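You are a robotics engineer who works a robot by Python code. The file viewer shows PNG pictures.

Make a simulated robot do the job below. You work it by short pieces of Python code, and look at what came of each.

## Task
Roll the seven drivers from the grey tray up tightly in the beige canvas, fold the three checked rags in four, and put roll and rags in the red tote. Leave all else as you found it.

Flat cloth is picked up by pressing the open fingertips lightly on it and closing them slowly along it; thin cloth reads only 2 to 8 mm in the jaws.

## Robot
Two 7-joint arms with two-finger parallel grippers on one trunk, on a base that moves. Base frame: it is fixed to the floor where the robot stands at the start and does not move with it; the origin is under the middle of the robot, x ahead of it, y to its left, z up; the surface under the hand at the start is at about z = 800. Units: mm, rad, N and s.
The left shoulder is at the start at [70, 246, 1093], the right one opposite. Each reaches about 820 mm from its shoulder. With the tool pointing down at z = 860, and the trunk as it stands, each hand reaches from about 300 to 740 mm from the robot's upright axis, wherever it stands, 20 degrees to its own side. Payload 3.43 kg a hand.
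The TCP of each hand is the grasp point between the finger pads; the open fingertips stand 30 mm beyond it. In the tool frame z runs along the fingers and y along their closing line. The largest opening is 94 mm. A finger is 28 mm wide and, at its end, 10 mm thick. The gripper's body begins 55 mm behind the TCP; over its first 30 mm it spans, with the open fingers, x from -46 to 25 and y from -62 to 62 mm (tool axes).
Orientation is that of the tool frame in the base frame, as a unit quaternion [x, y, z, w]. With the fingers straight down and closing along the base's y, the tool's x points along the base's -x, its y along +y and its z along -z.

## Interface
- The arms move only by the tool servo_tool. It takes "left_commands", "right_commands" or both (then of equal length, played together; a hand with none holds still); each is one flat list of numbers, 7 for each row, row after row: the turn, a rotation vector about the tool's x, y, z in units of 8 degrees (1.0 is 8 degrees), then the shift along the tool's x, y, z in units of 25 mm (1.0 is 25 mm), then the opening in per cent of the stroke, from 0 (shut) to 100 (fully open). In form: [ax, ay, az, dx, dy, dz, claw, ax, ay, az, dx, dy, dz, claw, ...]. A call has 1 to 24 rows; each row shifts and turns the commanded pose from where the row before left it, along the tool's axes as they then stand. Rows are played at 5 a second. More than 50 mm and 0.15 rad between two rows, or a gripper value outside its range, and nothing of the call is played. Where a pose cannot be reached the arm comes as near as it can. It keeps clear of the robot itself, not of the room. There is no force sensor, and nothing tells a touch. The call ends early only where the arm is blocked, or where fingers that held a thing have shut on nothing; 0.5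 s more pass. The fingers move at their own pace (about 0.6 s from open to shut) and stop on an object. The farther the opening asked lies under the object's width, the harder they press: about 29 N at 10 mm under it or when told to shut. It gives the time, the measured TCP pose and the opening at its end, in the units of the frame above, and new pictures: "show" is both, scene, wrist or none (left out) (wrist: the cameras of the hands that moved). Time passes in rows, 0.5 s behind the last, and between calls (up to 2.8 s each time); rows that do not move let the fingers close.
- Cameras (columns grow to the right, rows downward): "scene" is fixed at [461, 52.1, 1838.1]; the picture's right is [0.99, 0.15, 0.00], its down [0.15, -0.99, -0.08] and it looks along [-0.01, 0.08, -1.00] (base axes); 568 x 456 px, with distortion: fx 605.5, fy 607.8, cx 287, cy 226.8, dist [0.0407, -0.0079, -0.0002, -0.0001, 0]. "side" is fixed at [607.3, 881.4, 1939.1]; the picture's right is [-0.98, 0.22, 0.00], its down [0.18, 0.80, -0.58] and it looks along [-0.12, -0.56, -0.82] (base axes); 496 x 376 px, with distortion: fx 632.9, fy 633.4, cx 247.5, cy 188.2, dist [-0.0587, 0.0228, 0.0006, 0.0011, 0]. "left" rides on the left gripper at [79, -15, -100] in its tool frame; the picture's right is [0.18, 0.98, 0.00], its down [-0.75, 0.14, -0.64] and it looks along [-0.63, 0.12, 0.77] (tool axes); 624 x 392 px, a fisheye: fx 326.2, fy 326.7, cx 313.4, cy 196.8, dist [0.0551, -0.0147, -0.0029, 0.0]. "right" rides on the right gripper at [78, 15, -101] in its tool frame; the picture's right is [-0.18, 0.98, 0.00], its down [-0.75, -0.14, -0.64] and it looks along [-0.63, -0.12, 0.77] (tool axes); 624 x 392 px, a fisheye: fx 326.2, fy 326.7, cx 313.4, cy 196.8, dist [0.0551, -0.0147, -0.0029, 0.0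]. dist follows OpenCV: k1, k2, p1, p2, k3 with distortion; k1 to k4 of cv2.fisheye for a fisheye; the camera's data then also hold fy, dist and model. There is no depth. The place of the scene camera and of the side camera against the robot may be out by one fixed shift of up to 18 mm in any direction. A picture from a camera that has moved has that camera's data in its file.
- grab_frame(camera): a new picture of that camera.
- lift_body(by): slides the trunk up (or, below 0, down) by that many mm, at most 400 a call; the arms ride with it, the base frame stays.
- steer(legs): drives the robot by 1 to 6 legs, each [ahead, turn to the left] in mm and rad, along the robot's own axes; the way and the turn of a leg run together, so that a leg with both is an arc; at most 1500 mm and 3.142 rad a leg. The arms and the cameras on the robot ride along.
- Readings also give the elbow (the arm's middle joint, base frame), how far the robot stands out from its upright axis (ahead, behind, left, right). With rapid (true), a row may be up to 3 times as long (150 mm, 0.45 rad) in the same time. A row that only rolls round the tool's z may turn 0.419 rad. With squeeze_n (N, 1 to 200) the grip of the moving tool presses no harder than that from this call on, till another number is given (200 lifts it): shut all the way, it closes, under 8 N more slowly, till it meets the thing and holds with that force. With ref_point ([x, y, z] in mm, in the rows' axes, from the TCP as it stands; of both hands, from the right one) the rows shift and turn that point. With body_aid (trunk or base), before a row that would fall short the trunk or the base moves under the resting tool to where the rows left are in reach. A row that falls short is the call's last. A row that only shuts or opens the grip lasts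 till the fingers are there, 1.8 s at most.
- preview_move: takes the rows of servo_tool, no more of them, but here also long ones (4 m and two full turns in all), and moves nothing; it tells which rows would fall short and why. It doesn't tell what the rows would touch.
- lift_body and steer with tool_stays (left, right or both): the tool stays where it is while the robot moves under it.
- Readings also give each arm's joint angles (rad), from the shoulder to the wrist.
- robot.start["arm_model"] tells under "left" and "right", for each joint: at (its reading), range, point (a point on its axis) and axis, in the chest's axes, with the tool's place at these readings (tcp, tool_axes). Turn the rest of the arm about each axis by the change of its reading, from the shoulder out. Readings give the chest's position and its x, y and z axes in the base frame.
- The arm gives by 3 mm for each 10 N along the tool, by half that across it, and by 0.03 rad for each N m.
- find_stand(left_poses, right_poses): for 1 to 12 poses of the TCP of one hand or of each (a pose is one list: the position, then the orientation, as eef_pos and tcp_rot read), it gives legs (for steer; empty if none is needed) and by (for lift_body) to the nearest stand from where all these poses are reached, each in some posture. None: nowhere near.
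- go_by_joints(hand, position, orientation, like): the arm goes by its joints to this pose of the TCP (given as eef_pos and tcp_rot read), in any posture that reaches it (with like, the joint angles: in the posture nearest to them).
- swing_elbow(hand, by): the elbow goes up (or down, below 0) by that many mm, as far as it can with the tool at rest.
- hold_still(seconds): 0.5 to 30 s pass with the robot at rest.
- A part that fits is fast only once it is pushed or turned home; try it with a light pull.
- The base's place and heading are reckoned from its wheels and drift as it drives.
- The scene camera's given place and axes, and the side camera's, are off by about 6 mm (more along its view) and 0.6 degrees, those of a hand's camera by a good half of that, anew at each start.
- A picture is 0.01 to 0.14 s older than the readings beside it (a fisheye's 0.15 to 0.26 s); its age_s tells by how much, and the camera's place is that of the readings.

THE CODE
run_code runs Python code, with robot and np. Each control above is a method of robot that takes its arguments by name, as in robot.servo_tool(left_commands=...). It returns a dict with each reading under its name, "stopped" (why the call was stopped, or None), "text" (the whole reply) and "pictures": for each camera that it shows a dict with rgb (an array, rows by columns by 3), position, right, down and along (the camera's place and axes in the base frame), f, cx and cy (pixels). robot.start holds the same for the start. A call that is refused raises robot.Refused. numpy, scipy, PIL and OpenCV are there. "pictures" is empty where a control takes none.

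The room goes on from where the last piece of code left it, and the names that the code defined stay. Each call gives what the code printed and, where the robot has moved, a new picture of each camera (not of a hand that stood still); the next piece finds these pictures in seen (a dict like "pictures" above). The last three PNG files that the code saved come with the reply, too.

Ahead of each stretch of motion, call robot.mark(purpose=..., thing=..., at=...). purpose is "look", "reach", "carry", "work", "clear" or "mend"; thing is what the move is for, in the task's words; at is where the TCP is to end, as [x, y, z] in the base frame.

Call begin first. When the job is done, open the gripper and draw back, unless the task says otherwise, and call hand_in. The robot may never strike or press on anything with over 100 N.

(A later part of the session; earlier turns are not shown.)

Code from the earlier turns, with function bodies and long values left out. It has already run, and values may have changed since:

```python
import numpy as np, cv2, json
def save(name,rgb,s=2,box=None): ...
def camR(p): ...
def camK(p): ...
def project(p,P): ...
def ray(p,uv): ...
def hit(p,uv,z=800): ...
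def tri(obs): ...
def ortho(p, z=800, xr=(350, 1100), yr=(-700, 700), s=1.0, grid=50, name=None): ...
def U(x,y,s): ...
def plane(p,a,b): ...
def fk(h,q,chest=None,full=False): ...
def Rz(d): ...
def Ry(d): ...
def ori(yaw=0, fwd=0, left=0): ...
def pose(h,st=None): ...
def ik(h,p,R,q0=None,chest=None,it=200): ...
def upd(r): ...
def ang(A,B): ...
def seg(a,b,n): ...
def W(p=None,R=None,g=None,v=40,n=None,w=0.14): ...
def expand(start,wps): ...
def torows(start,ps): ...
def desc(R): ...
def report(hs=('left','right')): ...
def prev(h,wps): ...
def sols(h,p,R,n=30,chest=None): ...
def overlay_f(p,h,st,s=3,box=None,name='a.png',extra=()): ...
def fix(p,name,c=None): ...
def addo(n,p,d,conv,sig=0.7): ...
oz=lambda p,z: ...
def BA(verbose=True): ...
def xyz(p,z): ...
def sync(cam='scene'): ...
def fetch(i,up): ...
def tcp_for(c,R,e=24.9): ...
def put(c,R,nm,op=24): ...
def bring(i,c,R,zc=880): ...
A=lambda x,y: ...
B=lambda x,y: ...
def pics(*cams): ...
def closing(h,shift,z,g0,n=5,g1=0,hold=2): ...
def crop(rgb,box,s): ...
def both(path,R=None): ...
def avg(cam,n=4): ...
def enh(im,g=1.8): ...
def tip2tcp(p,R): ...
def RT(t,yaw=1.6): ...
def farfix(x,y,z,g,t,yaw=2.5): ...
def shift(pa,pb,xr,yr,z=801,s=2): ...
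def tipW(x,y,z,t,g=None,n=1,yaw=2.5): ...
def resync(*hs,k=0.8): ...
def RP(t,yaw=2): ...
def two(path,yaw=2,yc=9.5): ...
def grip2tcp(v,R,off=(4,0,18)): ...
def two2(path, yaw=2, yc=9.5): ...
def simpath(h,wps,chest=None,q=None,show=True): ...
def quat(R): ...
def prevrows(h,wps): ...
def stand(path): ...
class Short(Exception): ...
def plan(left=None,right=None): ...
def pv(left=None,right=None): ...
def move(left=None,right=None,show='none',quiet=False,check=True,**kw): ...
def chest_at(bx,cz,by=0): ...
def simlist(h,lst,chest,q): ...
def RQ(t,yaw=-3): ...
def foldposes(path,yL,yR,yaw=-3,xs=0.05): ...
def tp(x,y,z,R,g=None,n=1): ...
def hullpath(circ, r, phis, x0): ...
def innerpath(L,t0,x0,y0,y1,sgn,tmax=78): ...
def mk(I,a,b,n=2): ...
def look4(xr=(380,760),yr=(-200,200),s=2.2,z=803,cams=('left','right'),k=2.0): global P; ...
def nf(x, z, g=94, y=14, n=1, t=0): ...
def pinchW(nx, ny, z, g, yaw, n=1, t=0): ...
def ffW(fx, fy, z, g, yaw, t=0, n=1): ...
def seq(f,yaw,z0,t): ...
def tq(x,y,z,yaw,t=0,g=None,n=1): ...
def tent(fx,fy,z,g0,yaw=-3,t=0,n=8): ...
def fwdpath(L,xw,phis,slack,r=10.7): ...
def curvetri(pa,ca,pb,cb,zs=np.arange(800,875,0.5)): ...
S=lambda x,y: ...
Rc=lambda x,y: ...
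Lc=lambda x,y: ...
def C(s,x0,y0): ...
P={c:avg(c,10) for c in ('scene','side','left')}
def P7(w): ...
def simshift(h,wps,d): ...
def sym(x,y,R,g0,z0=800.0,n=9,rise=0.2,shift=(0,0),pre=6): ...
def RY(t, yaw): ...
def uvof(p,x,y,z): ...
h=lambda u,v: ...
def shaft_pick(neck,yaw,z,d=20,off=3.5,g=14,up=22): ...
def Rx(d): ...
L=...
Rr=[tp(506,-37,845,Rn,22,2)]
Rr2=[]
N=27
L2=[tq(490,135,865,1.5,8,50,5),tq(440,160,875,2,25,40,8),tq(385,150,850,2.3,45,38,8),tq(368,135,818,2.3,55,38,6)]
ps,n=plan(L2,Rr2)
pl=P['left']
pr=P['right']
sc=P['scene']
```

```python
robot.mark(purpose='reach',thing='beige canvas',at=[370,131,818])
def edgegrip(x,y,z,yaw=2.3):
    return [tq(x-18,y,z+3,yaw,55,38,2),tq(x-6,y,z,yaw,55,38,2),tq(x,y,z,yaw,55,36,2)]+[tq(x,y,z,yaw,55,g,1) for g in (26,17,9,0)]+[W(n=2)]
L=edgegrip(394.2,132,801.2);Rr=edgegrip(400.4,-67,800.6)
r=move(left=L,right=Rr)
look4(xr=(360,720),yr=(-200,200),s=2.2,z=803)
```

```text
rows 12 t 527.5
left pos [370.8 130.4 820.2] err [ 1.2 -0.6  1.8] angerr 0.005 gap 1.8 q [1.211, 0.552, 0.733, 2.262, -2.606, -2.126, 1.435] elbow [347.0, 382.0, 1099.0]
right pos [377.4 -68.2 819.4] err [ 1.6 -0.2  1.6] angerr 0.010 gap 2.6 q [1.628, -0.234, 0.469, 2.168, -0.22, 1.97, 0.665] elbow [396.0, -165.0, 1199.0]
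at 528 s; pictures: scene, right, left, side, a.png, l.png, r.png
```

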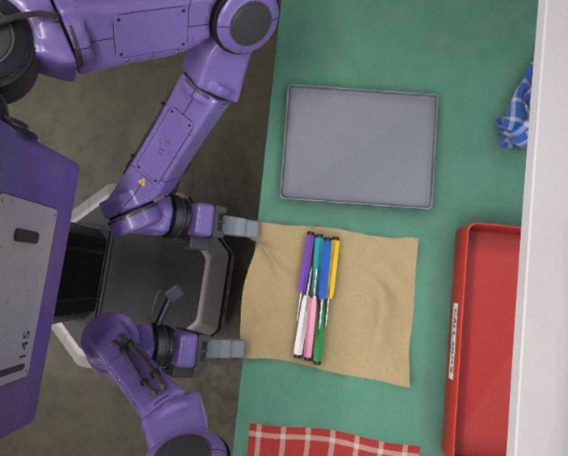

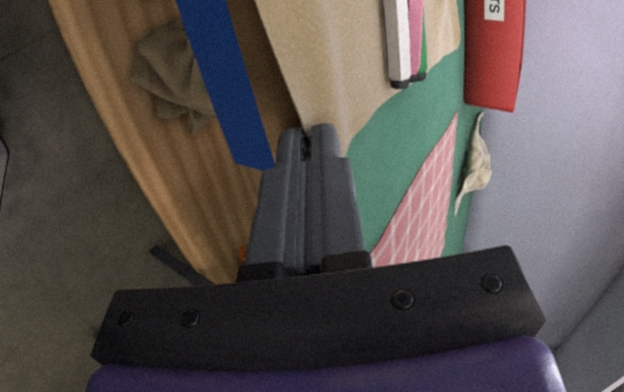

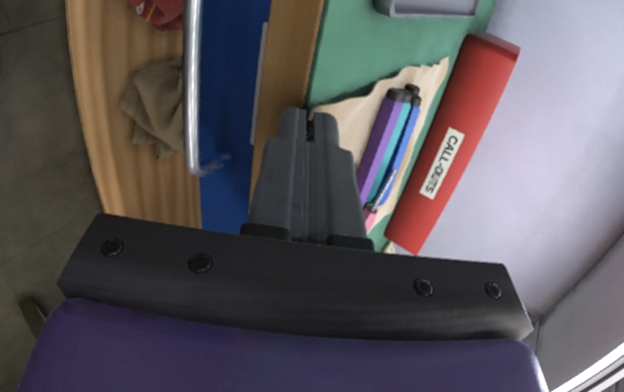

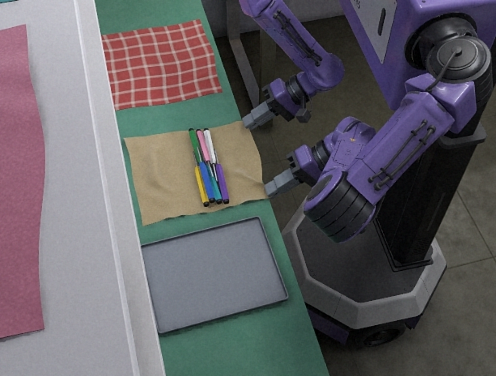

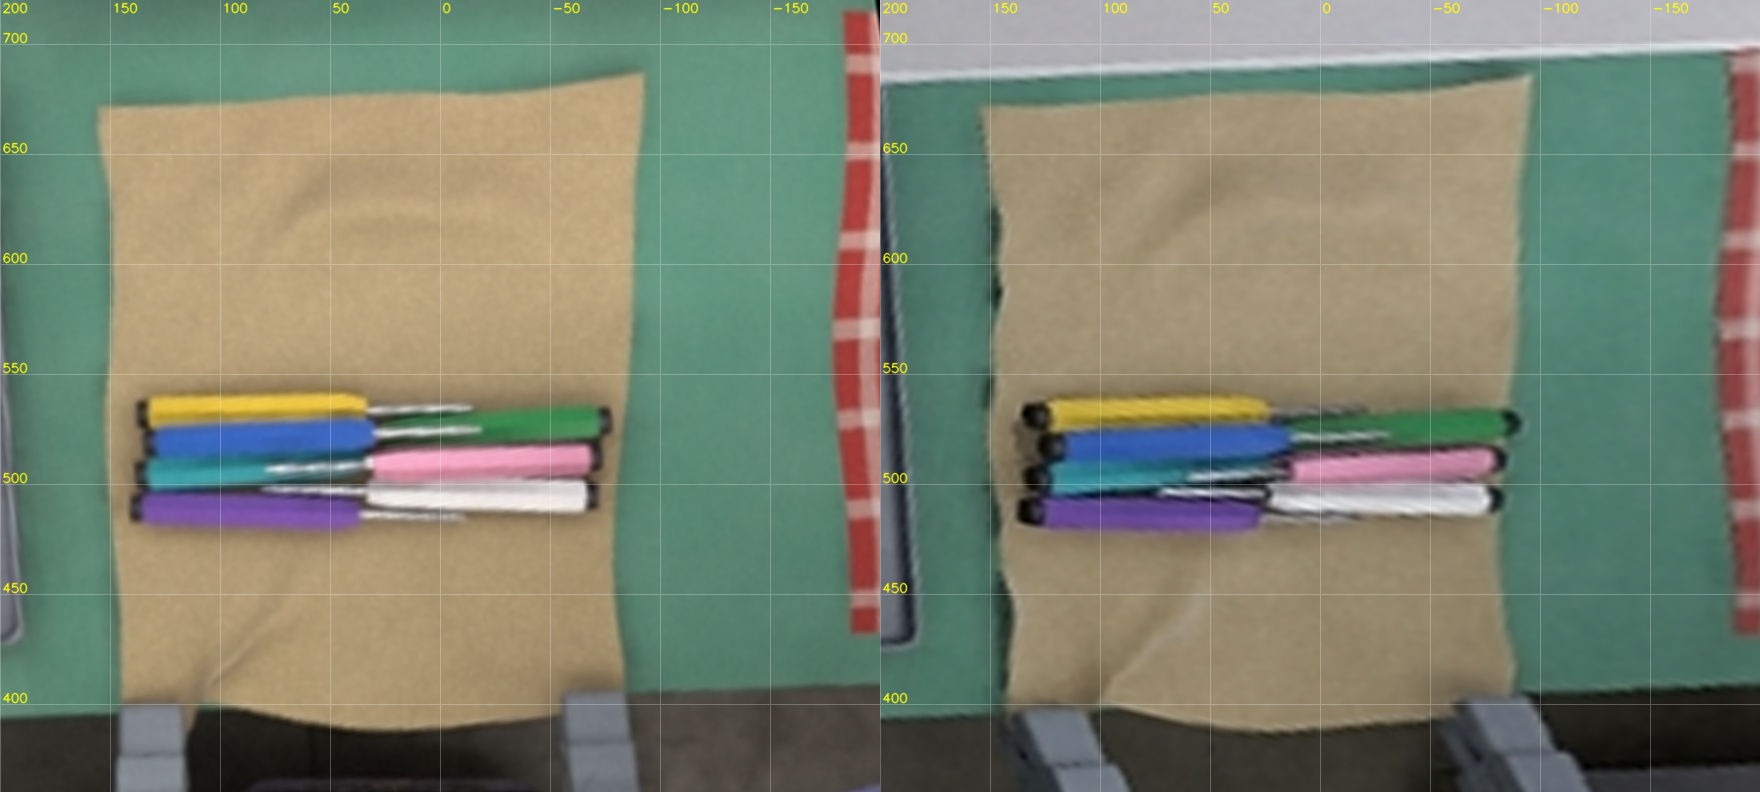

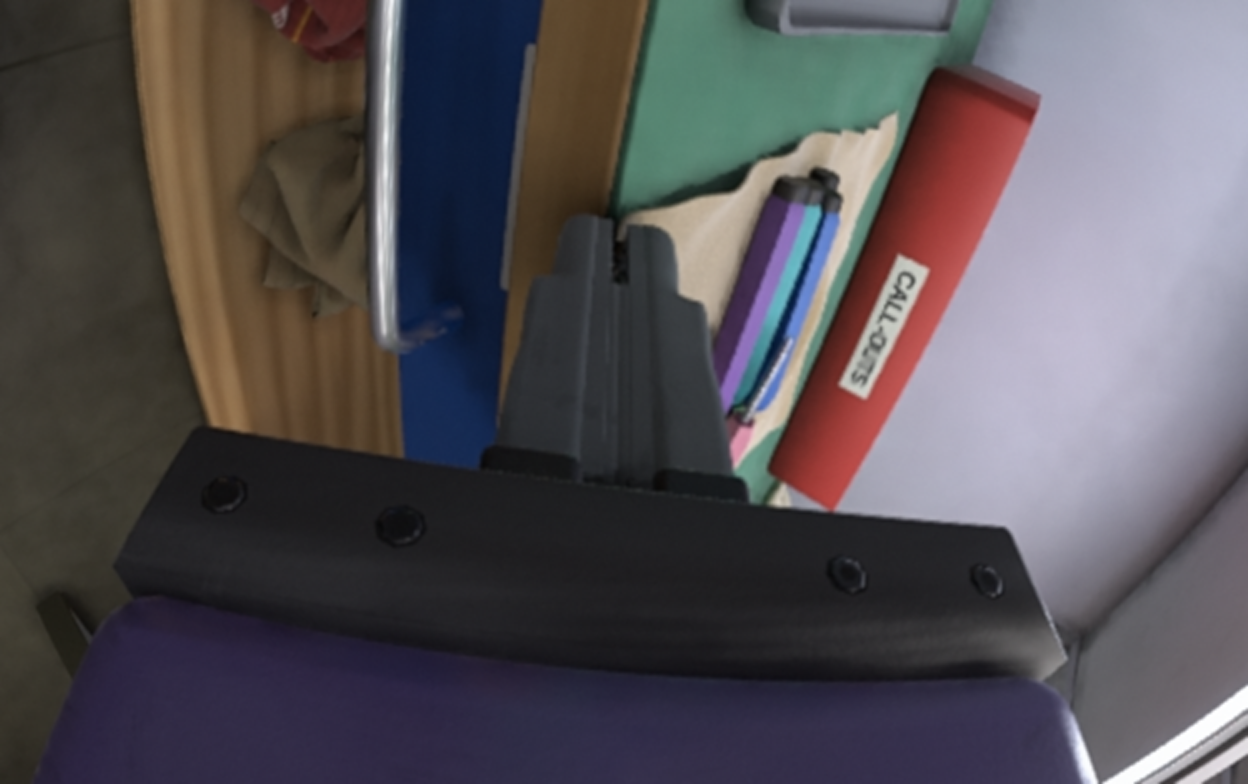

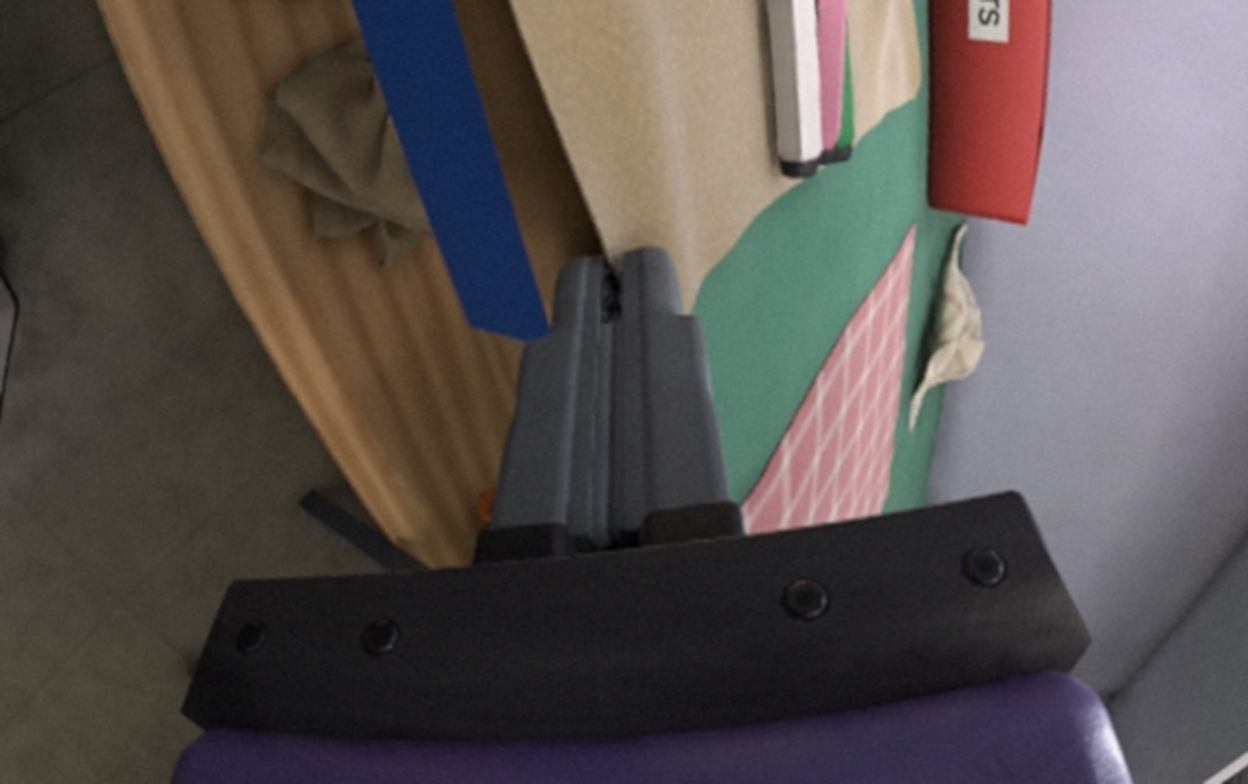

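```python
def arc(L0,cx,ph,sl,r=10,cz=809.5):
    a=np.radians(ph);T=np.array([cx-r*np.sin(a),cz-r*np.cos(a)])
    return T+(L0-sl-r*a)*np.array([-np.cos(a),np.sin(a)])
def flapwps(L0,cx,y0,y1,lst):
    w=[]
    for ph,sl,t,f in lst:
        x,z=arc(L0,cx,ph,sl)
        w.append(tq(x,y0+(y1-y0)*f,z,2.3*(1-f),t,0,2))
    return w
A=[(12,1,55,0.1),(28,3,52,0.3),(45,4,42,0.5),(62,5,29,0.7),(79,6,15,0.85),(96,6,1,1)]
L=flapwps(93,488,132,137,A);Rr=flapwps(93,495,-67,-70,A)
for w_ in L: print(np.round(w_['p']+30*w_['R'][:,2]))
robot.mark(purpose='work',thing='beige canvas',at=[486,137,910])
print(pv(L,Rr))
r=move(left=L,right=Rr)
look4(xr=(360,720),yr=(-200,200),s=2.2,z=812)
```

```text
[398. 132. 818.]
[408. 134. 841.]
[424. 134. 860.]
[443. 136. 873.]
[464. 136. 879.]
[485. 137. 880.]
every row is in reach
rows 12 t 530.9
left pos [484.9 136.3 911.7] err [ 0.  -0.7  1.3] angerr 0.007 gap 1.8 q [1.791, 0.675, 1.005, 1.957, -1.215, -1.311, 0.038] elbow [354.0, 408.0, 1249.0]
right pos [492.4 -69.6 910.2] err [ 0.5  0.4 -0.2] angerr 0.004 gap 1.8 q [1.824, 0.428, 0.976, 1.836, 1.33, 1.229, -0.59] elbow [386.0, -343.0, 1265.0]
at 531 s; pictures: scene, right, left, side, a.png, l.png, r.png
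```

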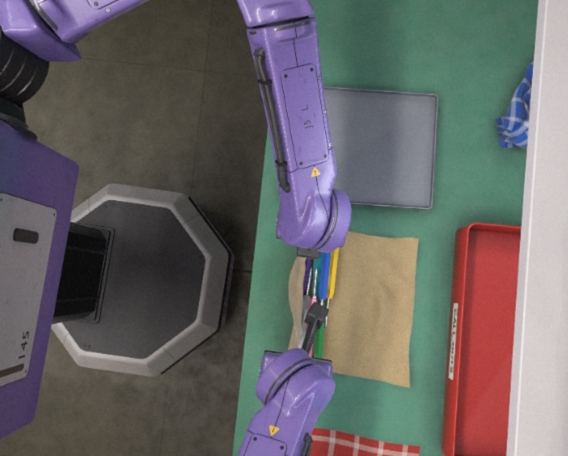

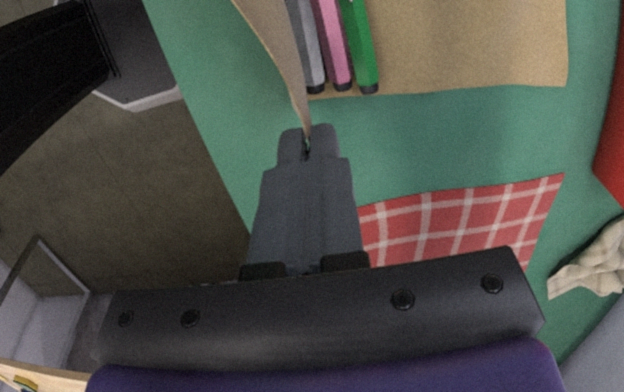

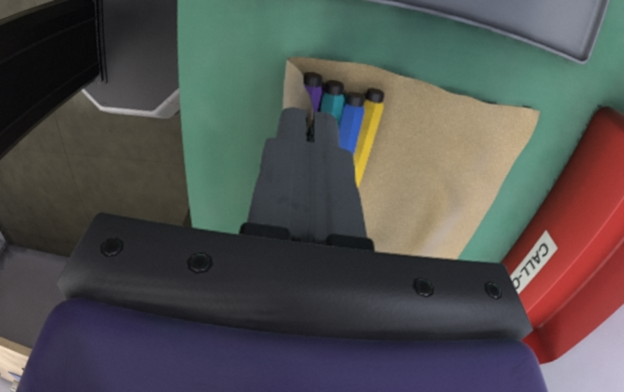

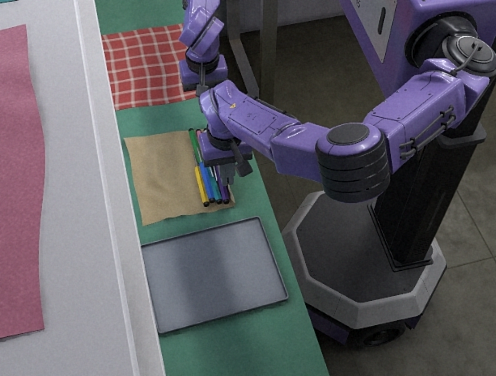

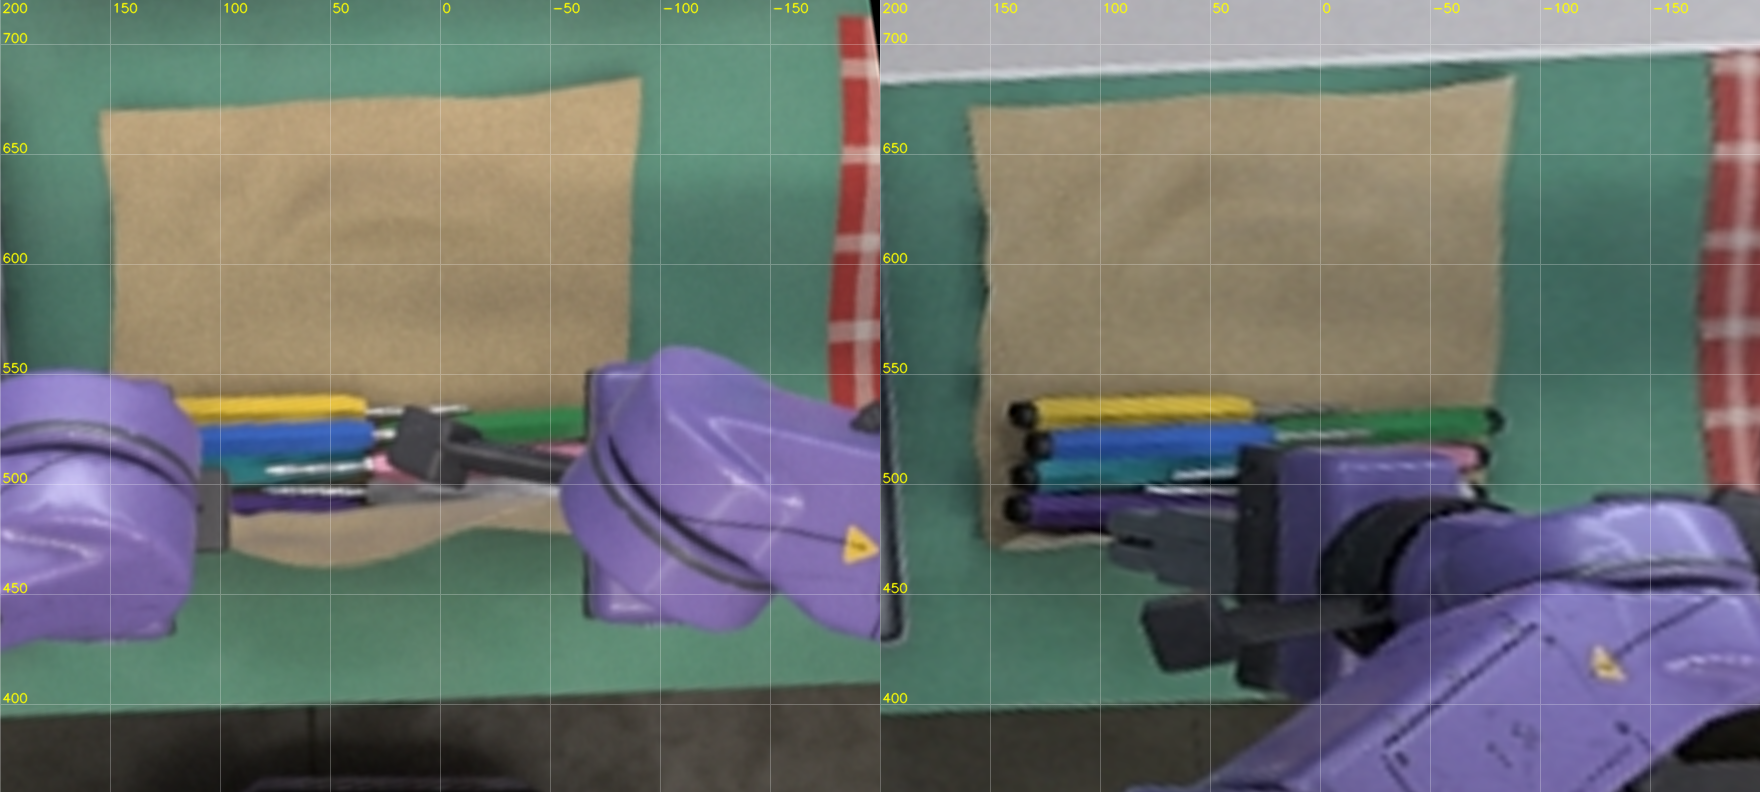

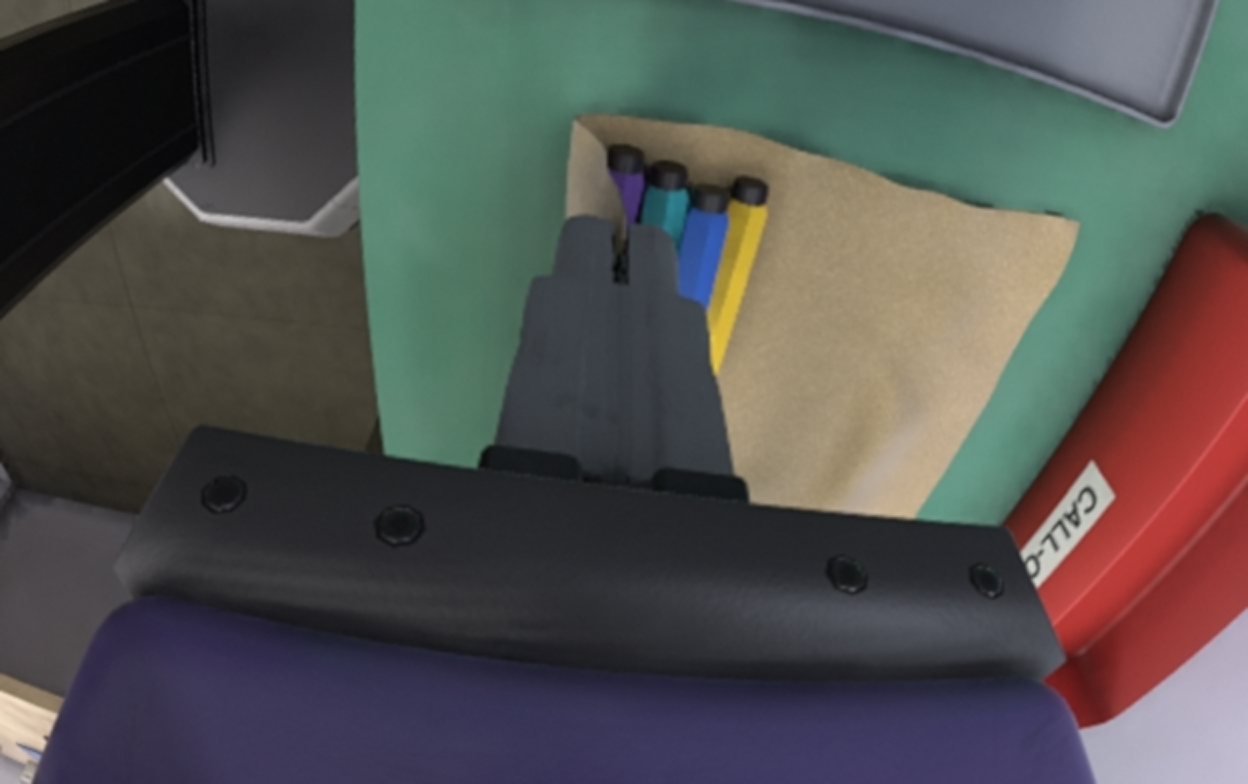

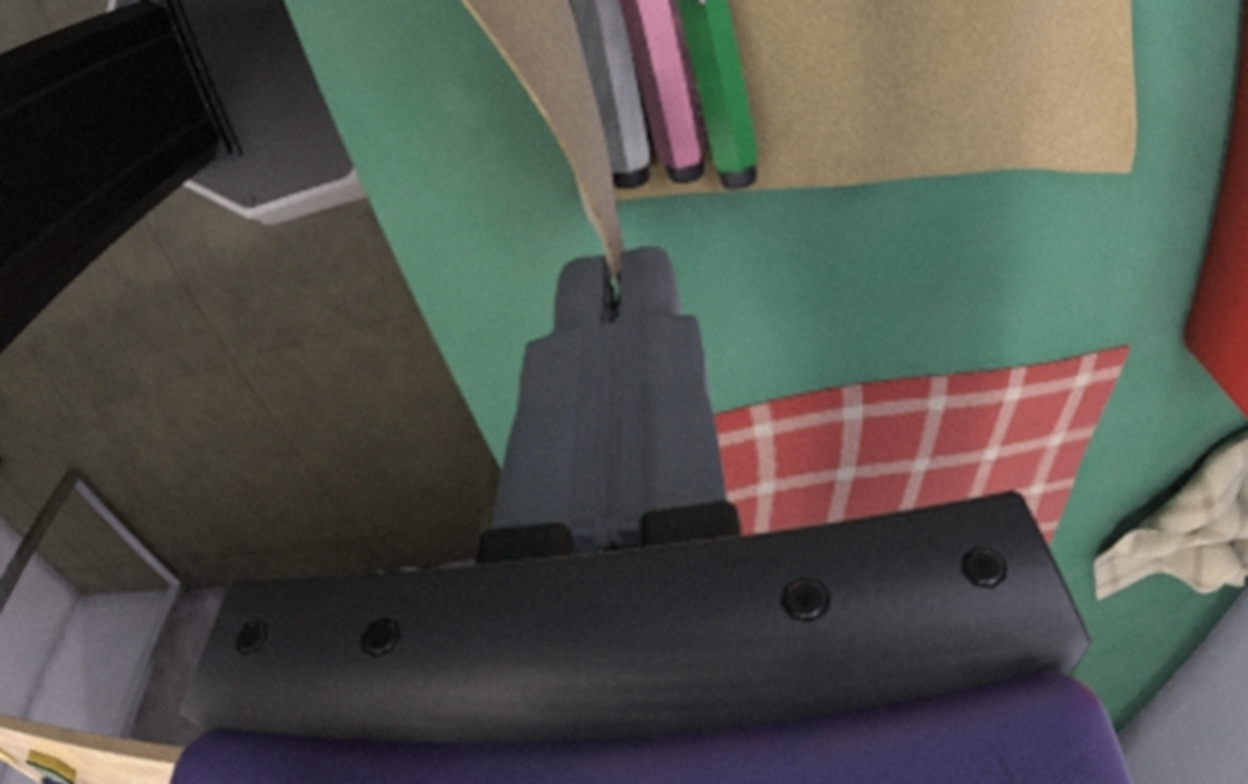

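```python
A=[(112,6,-12,0.6),(128,6,-22,1),(144,6,-25,1),(158,5,-25,1)]
def fw2(L0,cx,y0,y1,lst):
    return [tq(arc(L0,cx,ph,sl)[0],y0+(y1-y0)*f,arc(L0,cx,ph,sl)[1],0,t,0,2) for ph,sl,t,f in lst]
L=fw2(93,488,137,140.5,A)+[tq(543.5,140.5,831,0,-25,0,2)]
Rr=fw2(93,495,-70,-72.5,A)+[tq(550.5,-72.5,829,0,-25,0,2)]
for w_ in L: print(np.round(w_['p']+30*w_['R'][:,2]))
robot.mark(purpose='work',thing='beige canvas',at=[556,140,858])
print(pv(L,Rr))
r=move(left=L,right=Rr)
look4(xr=(400,700),yr=(-150,200),s=2.5,z=820)
```

```text
[504. 139. 876.]
[520. 140. 867.]
[532. 140. 854.]
[540. 140. 841.]
[544. 140. 831.]
every row is in reach
rows 10 t 534.0
left pos [556.2 140.9 858.7] err [0.  0.4 0.5] angerr 0.005 gap 1.8 q [1.52, 0.34, 1.065, 1.114, -0.559, -1.705, -0.407] elbow [395.0, 319.0, 1183.0]
right pos [563.4 -72.5 856. ] err [ 0.2  0.  -0.2] angerr 0.004 gap 1.8 q [1.524, 0.115, 0.976, 0.934, 1.698, 1.682, -1.433] elbow [406.0, -254.0, 1181.0]
at 534 s; pictures: scene, right, left, side, a.png, l.png, r.png
```

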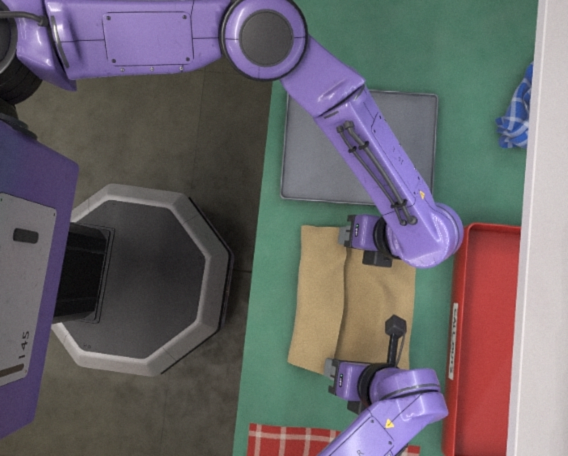

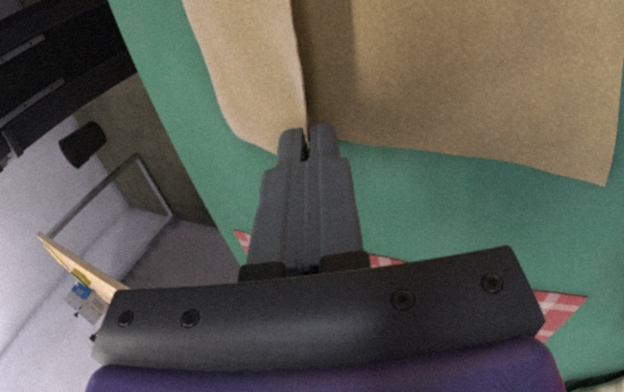

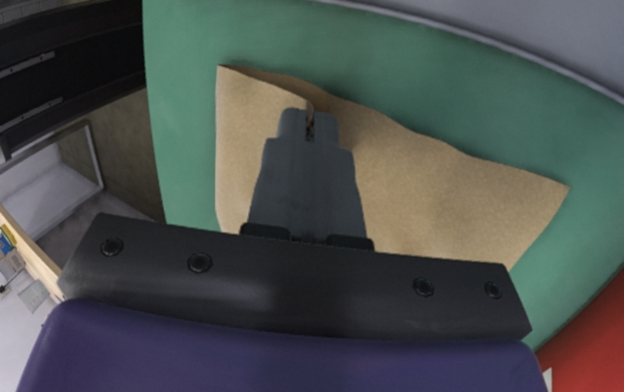

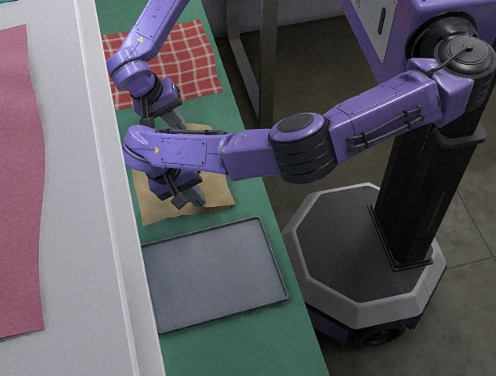

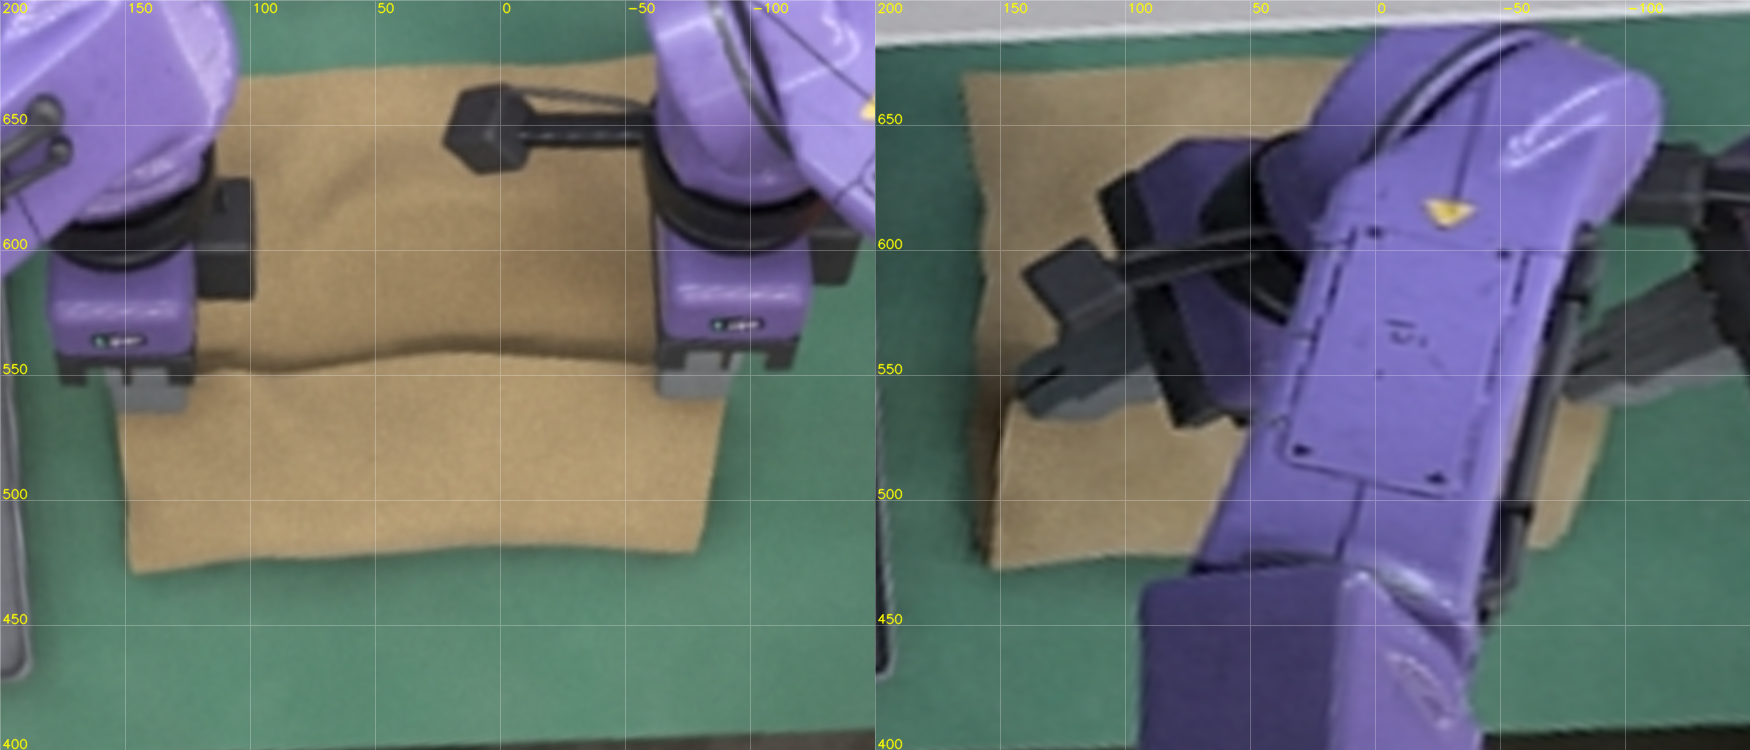

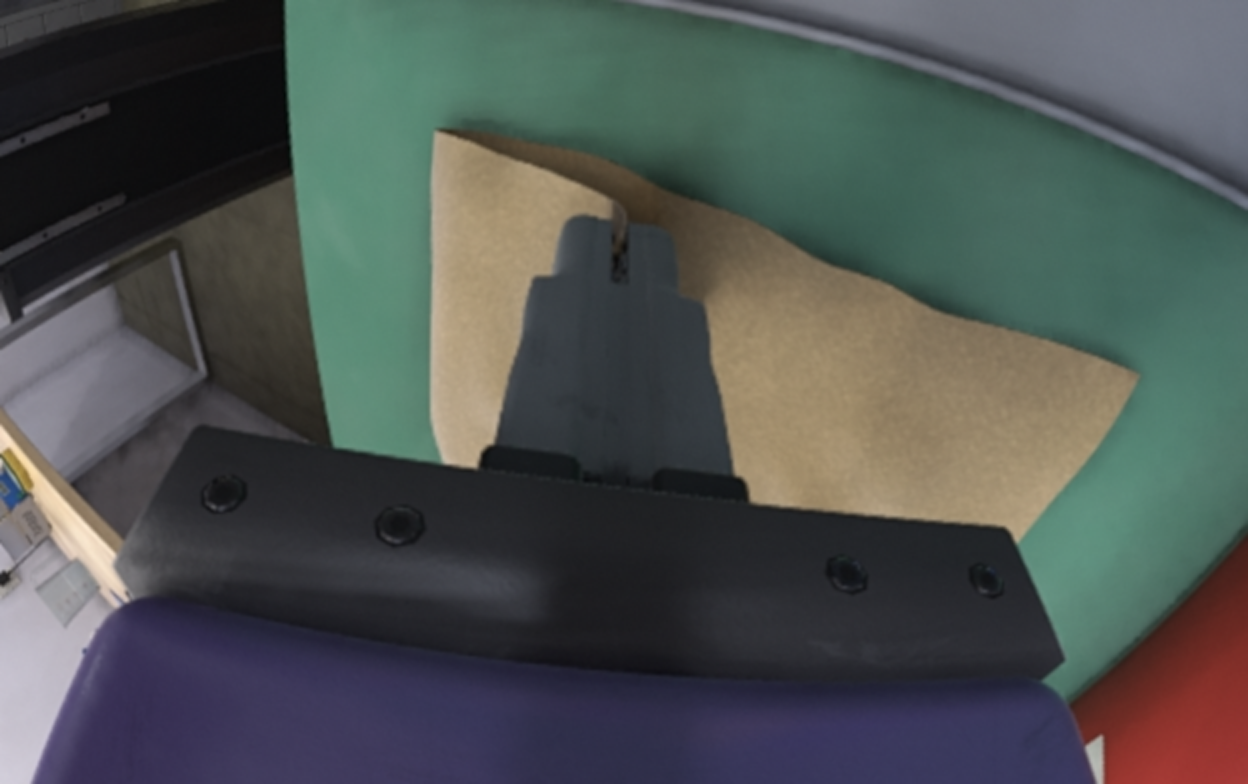

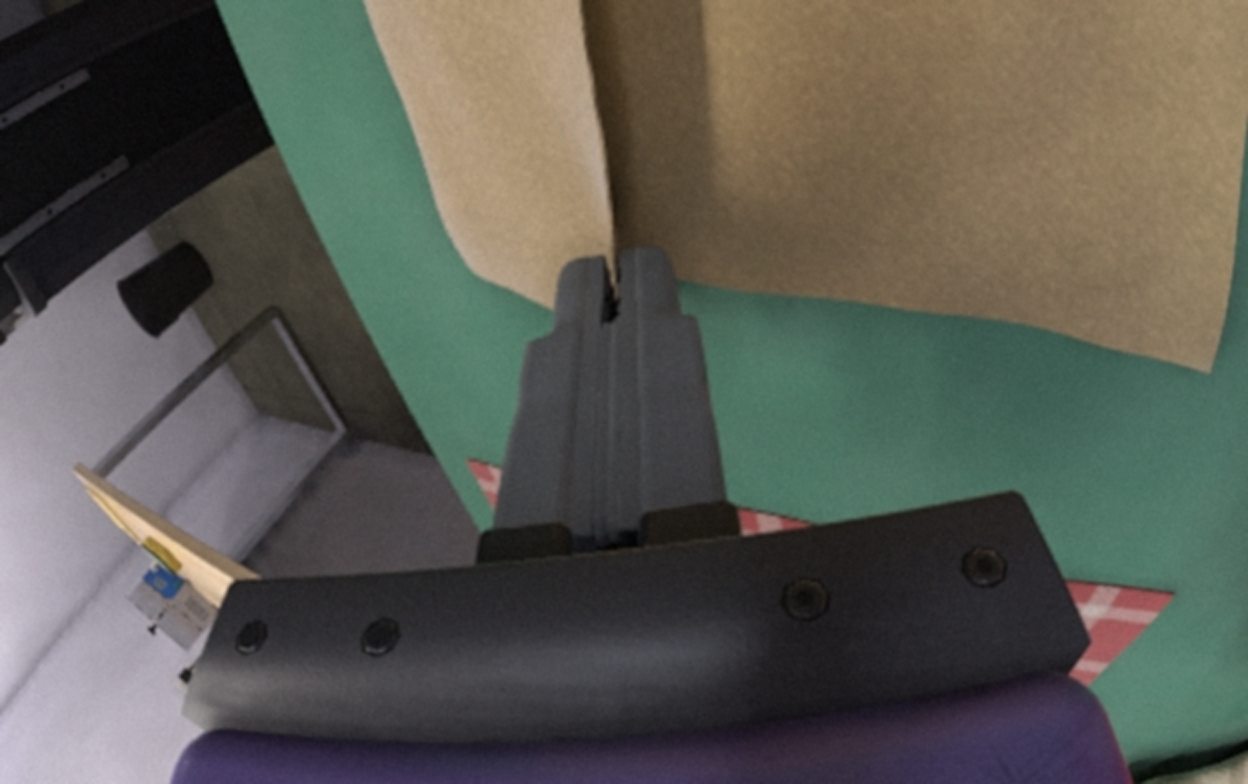

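```python
robot.mark(purpose='work',thing='beige canvas',at=[563,140,837])
L=[tq(549,140.5,822,0,-25,0,2),tq(552,140,814,0,-25,0,2),tq(551.5,139.5,808.5,0,-25,0,2)]
Rr=[tq(555,-72.5,820,0,-25,0,2),tq(556,-72,812,0,-25,0,2),tq(553.5,-71.5,808,0,-25,0,2)]
r=move(left=L,right=Rr)
look4(xr=(400,700),yr=(-150,200),s=2.5,z=812)
```

```text
rows 6 t 535.5
left pos [564.5 139.1 836.6] err [ 0.3 -0.4  0.9] angerr 0.005 gap 1.8 q [1.461, 0.281, 1.061, 0.995, -0.56, -1.696, -0.461] elbow [397.0, 303.0, 1166.0]
right pos [566.5 -71.6 835. ] err [ 0.3 -0.1 -0.2] angerr 0.005 gap 1.8 q [1.464, 0.073, 0.969, 0.841, 1.696, 1.677, -1.466] elbow [403.0, -242.0, 1164.0]
at 536 s; pictures: scene, right, left, side, a.png, l.png, r.png
```

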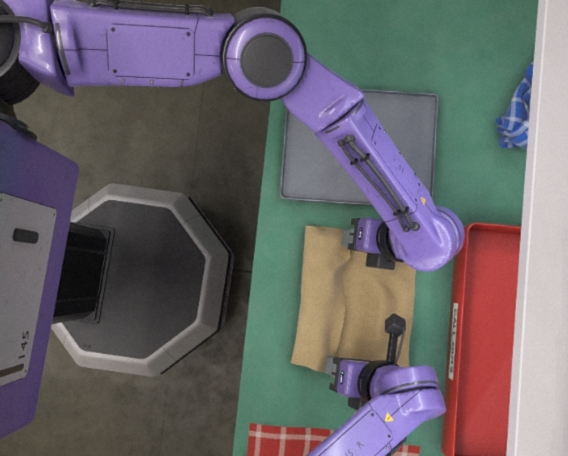

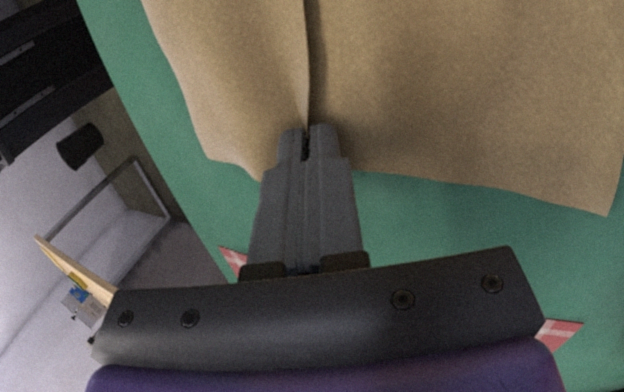

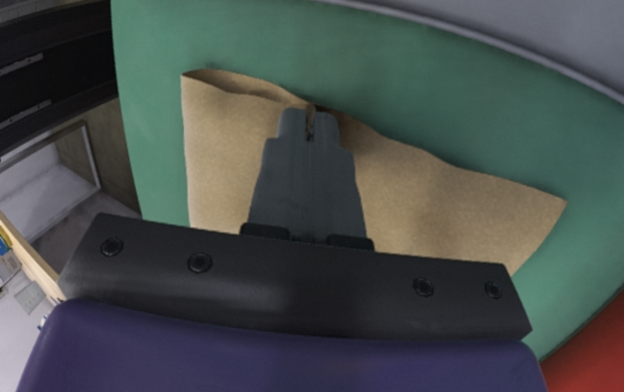

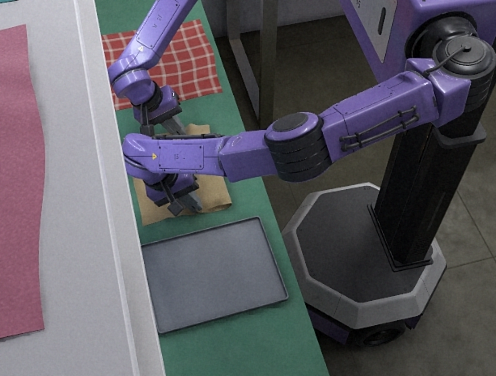

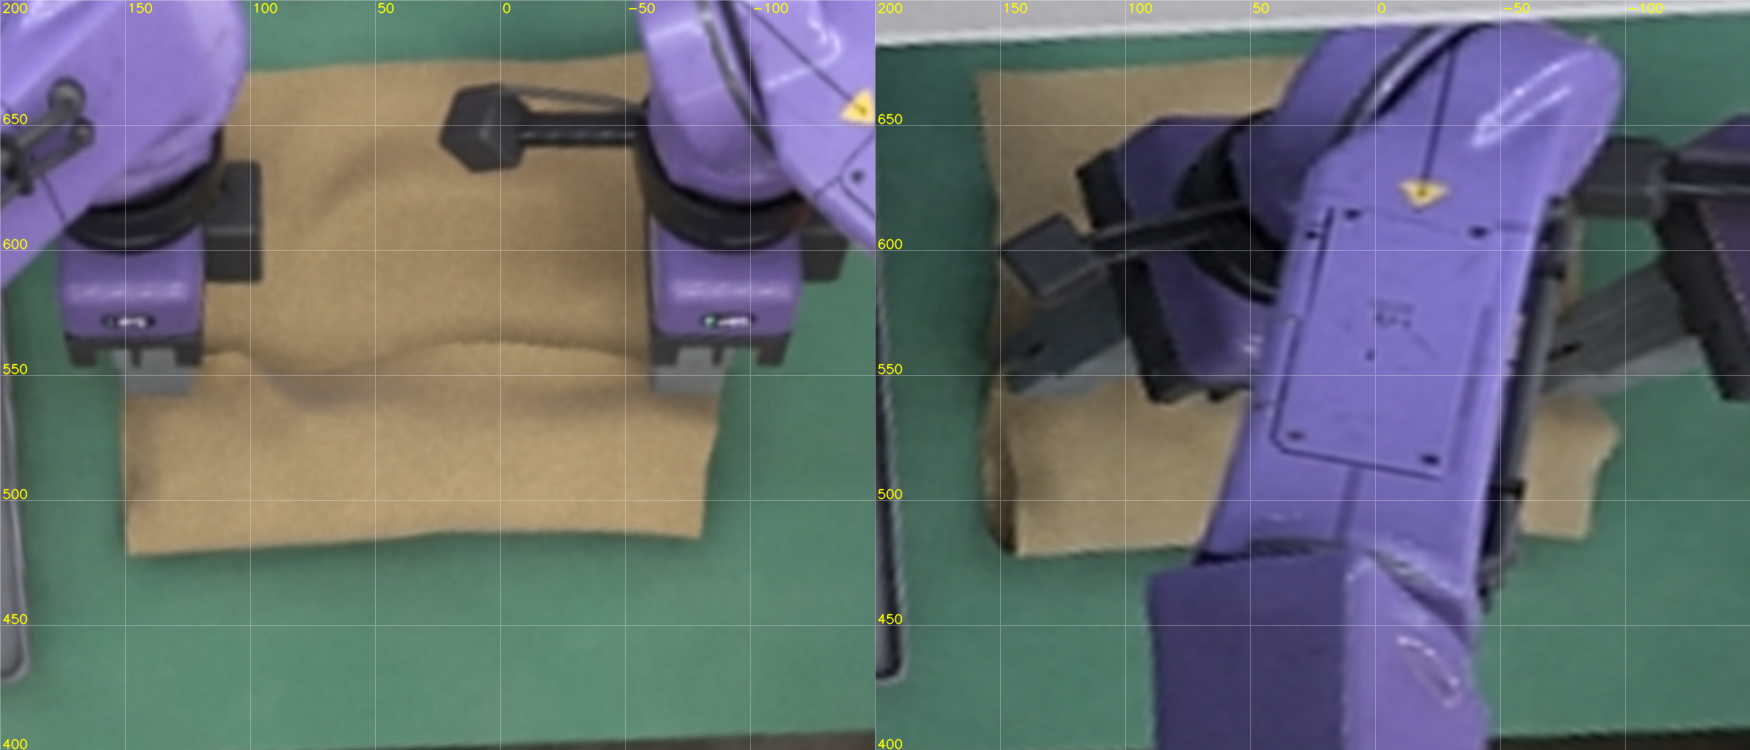

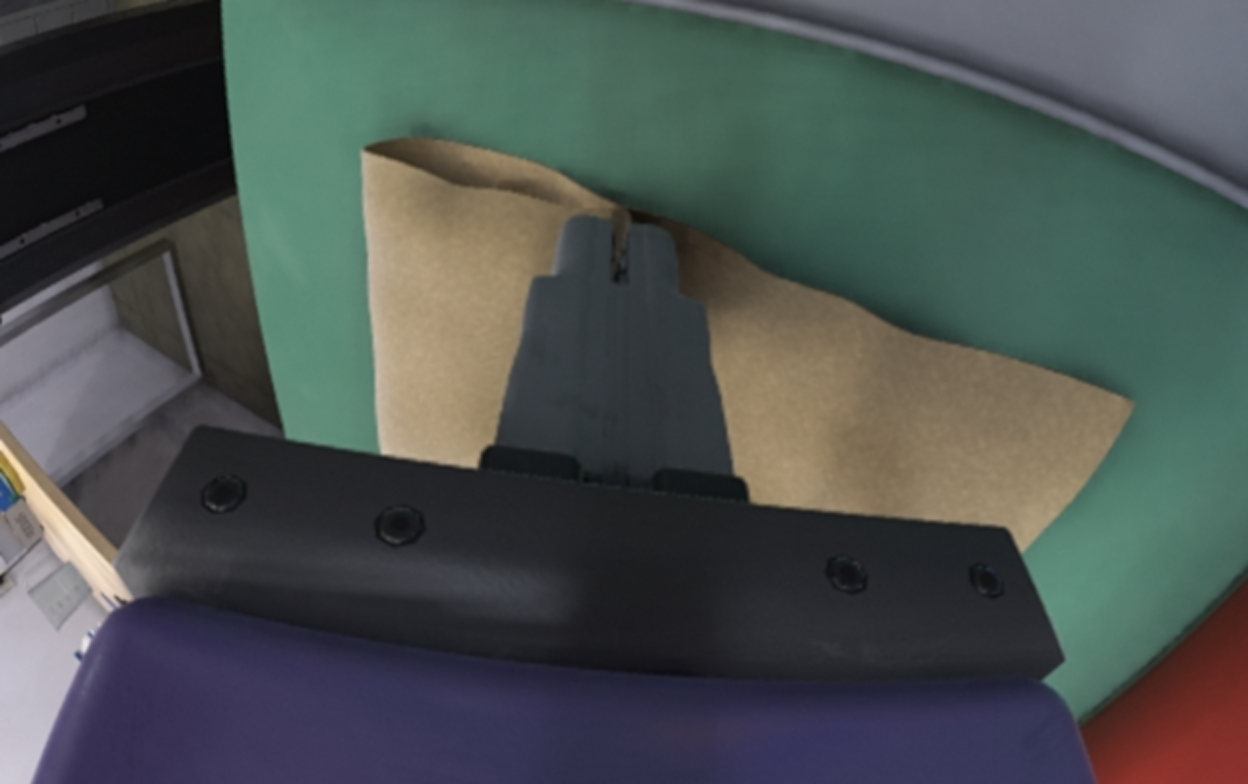

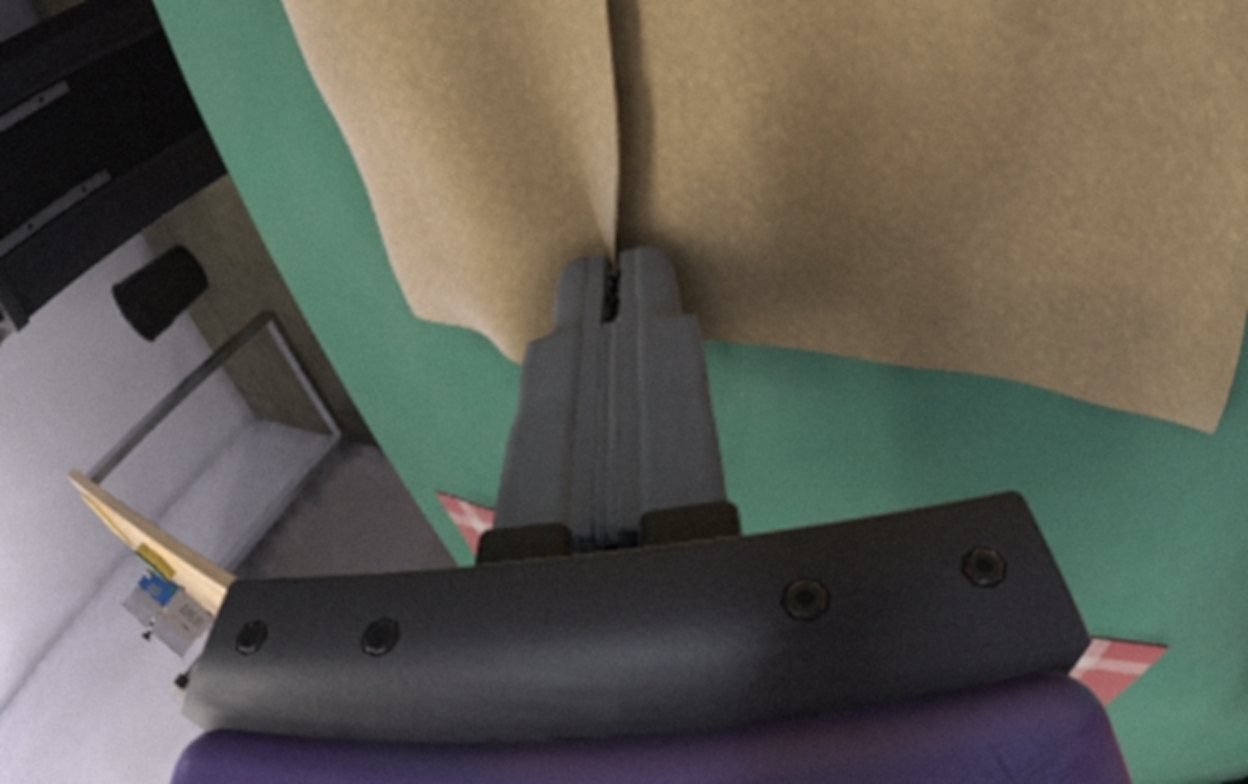

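```python
robot.mark(purpose='clear',thing='beige canvas',at=[600,145,870])
L=[pinchW(551,139.5,809.5,4,0,1,-18),pinchW(551,139.5,809.5,14,0,2,-12),pinchW(555,139.5,811,18,0,1,-10),pinchW(559,139.5,828,24,0,2,-6),tq(595,143,842,1,0,42,3)]
Rr=[pinchW(553,-71.5,809,4,0,1,-18),pinchW(553,-71.5,809,14,0,2,-12),pinchW(557,-71.5,810.5,18,0,1,-10),pinchW(561,-71.5,828,24,0,2,-6),tq(605,-80,842,1,0,42,3)]
print(pv(L,Rr))
r=move(left=L,right=Rr)
look4(xr=(440,720),yr=(-150,200),s=2.5,z=810)
```

```text
every row is in reach
rows 9 t 537.9
left pos [595.3 142.5 872.9] err [ 0.3 -0.5  0.9] angerr 0.006 gap 41.6 q [1.639, 0.469, 1.038, 1.414, -1.056, -1.283, -0.307] elbow [385.0, 355.0, 1215.0]
right pos [606.  -80.1 871.7] err [ 1.  -0.1 -0.3] angerr 0.007 gap 41.6 q [1.651, 0.26, 0.984, 1.265, 1.492, 1.257, -1.019] elbow [403.0, -296.0, 1218.0]
at 538 s; pictures: scene, right, left, side, a.png, l.png, r.png
```

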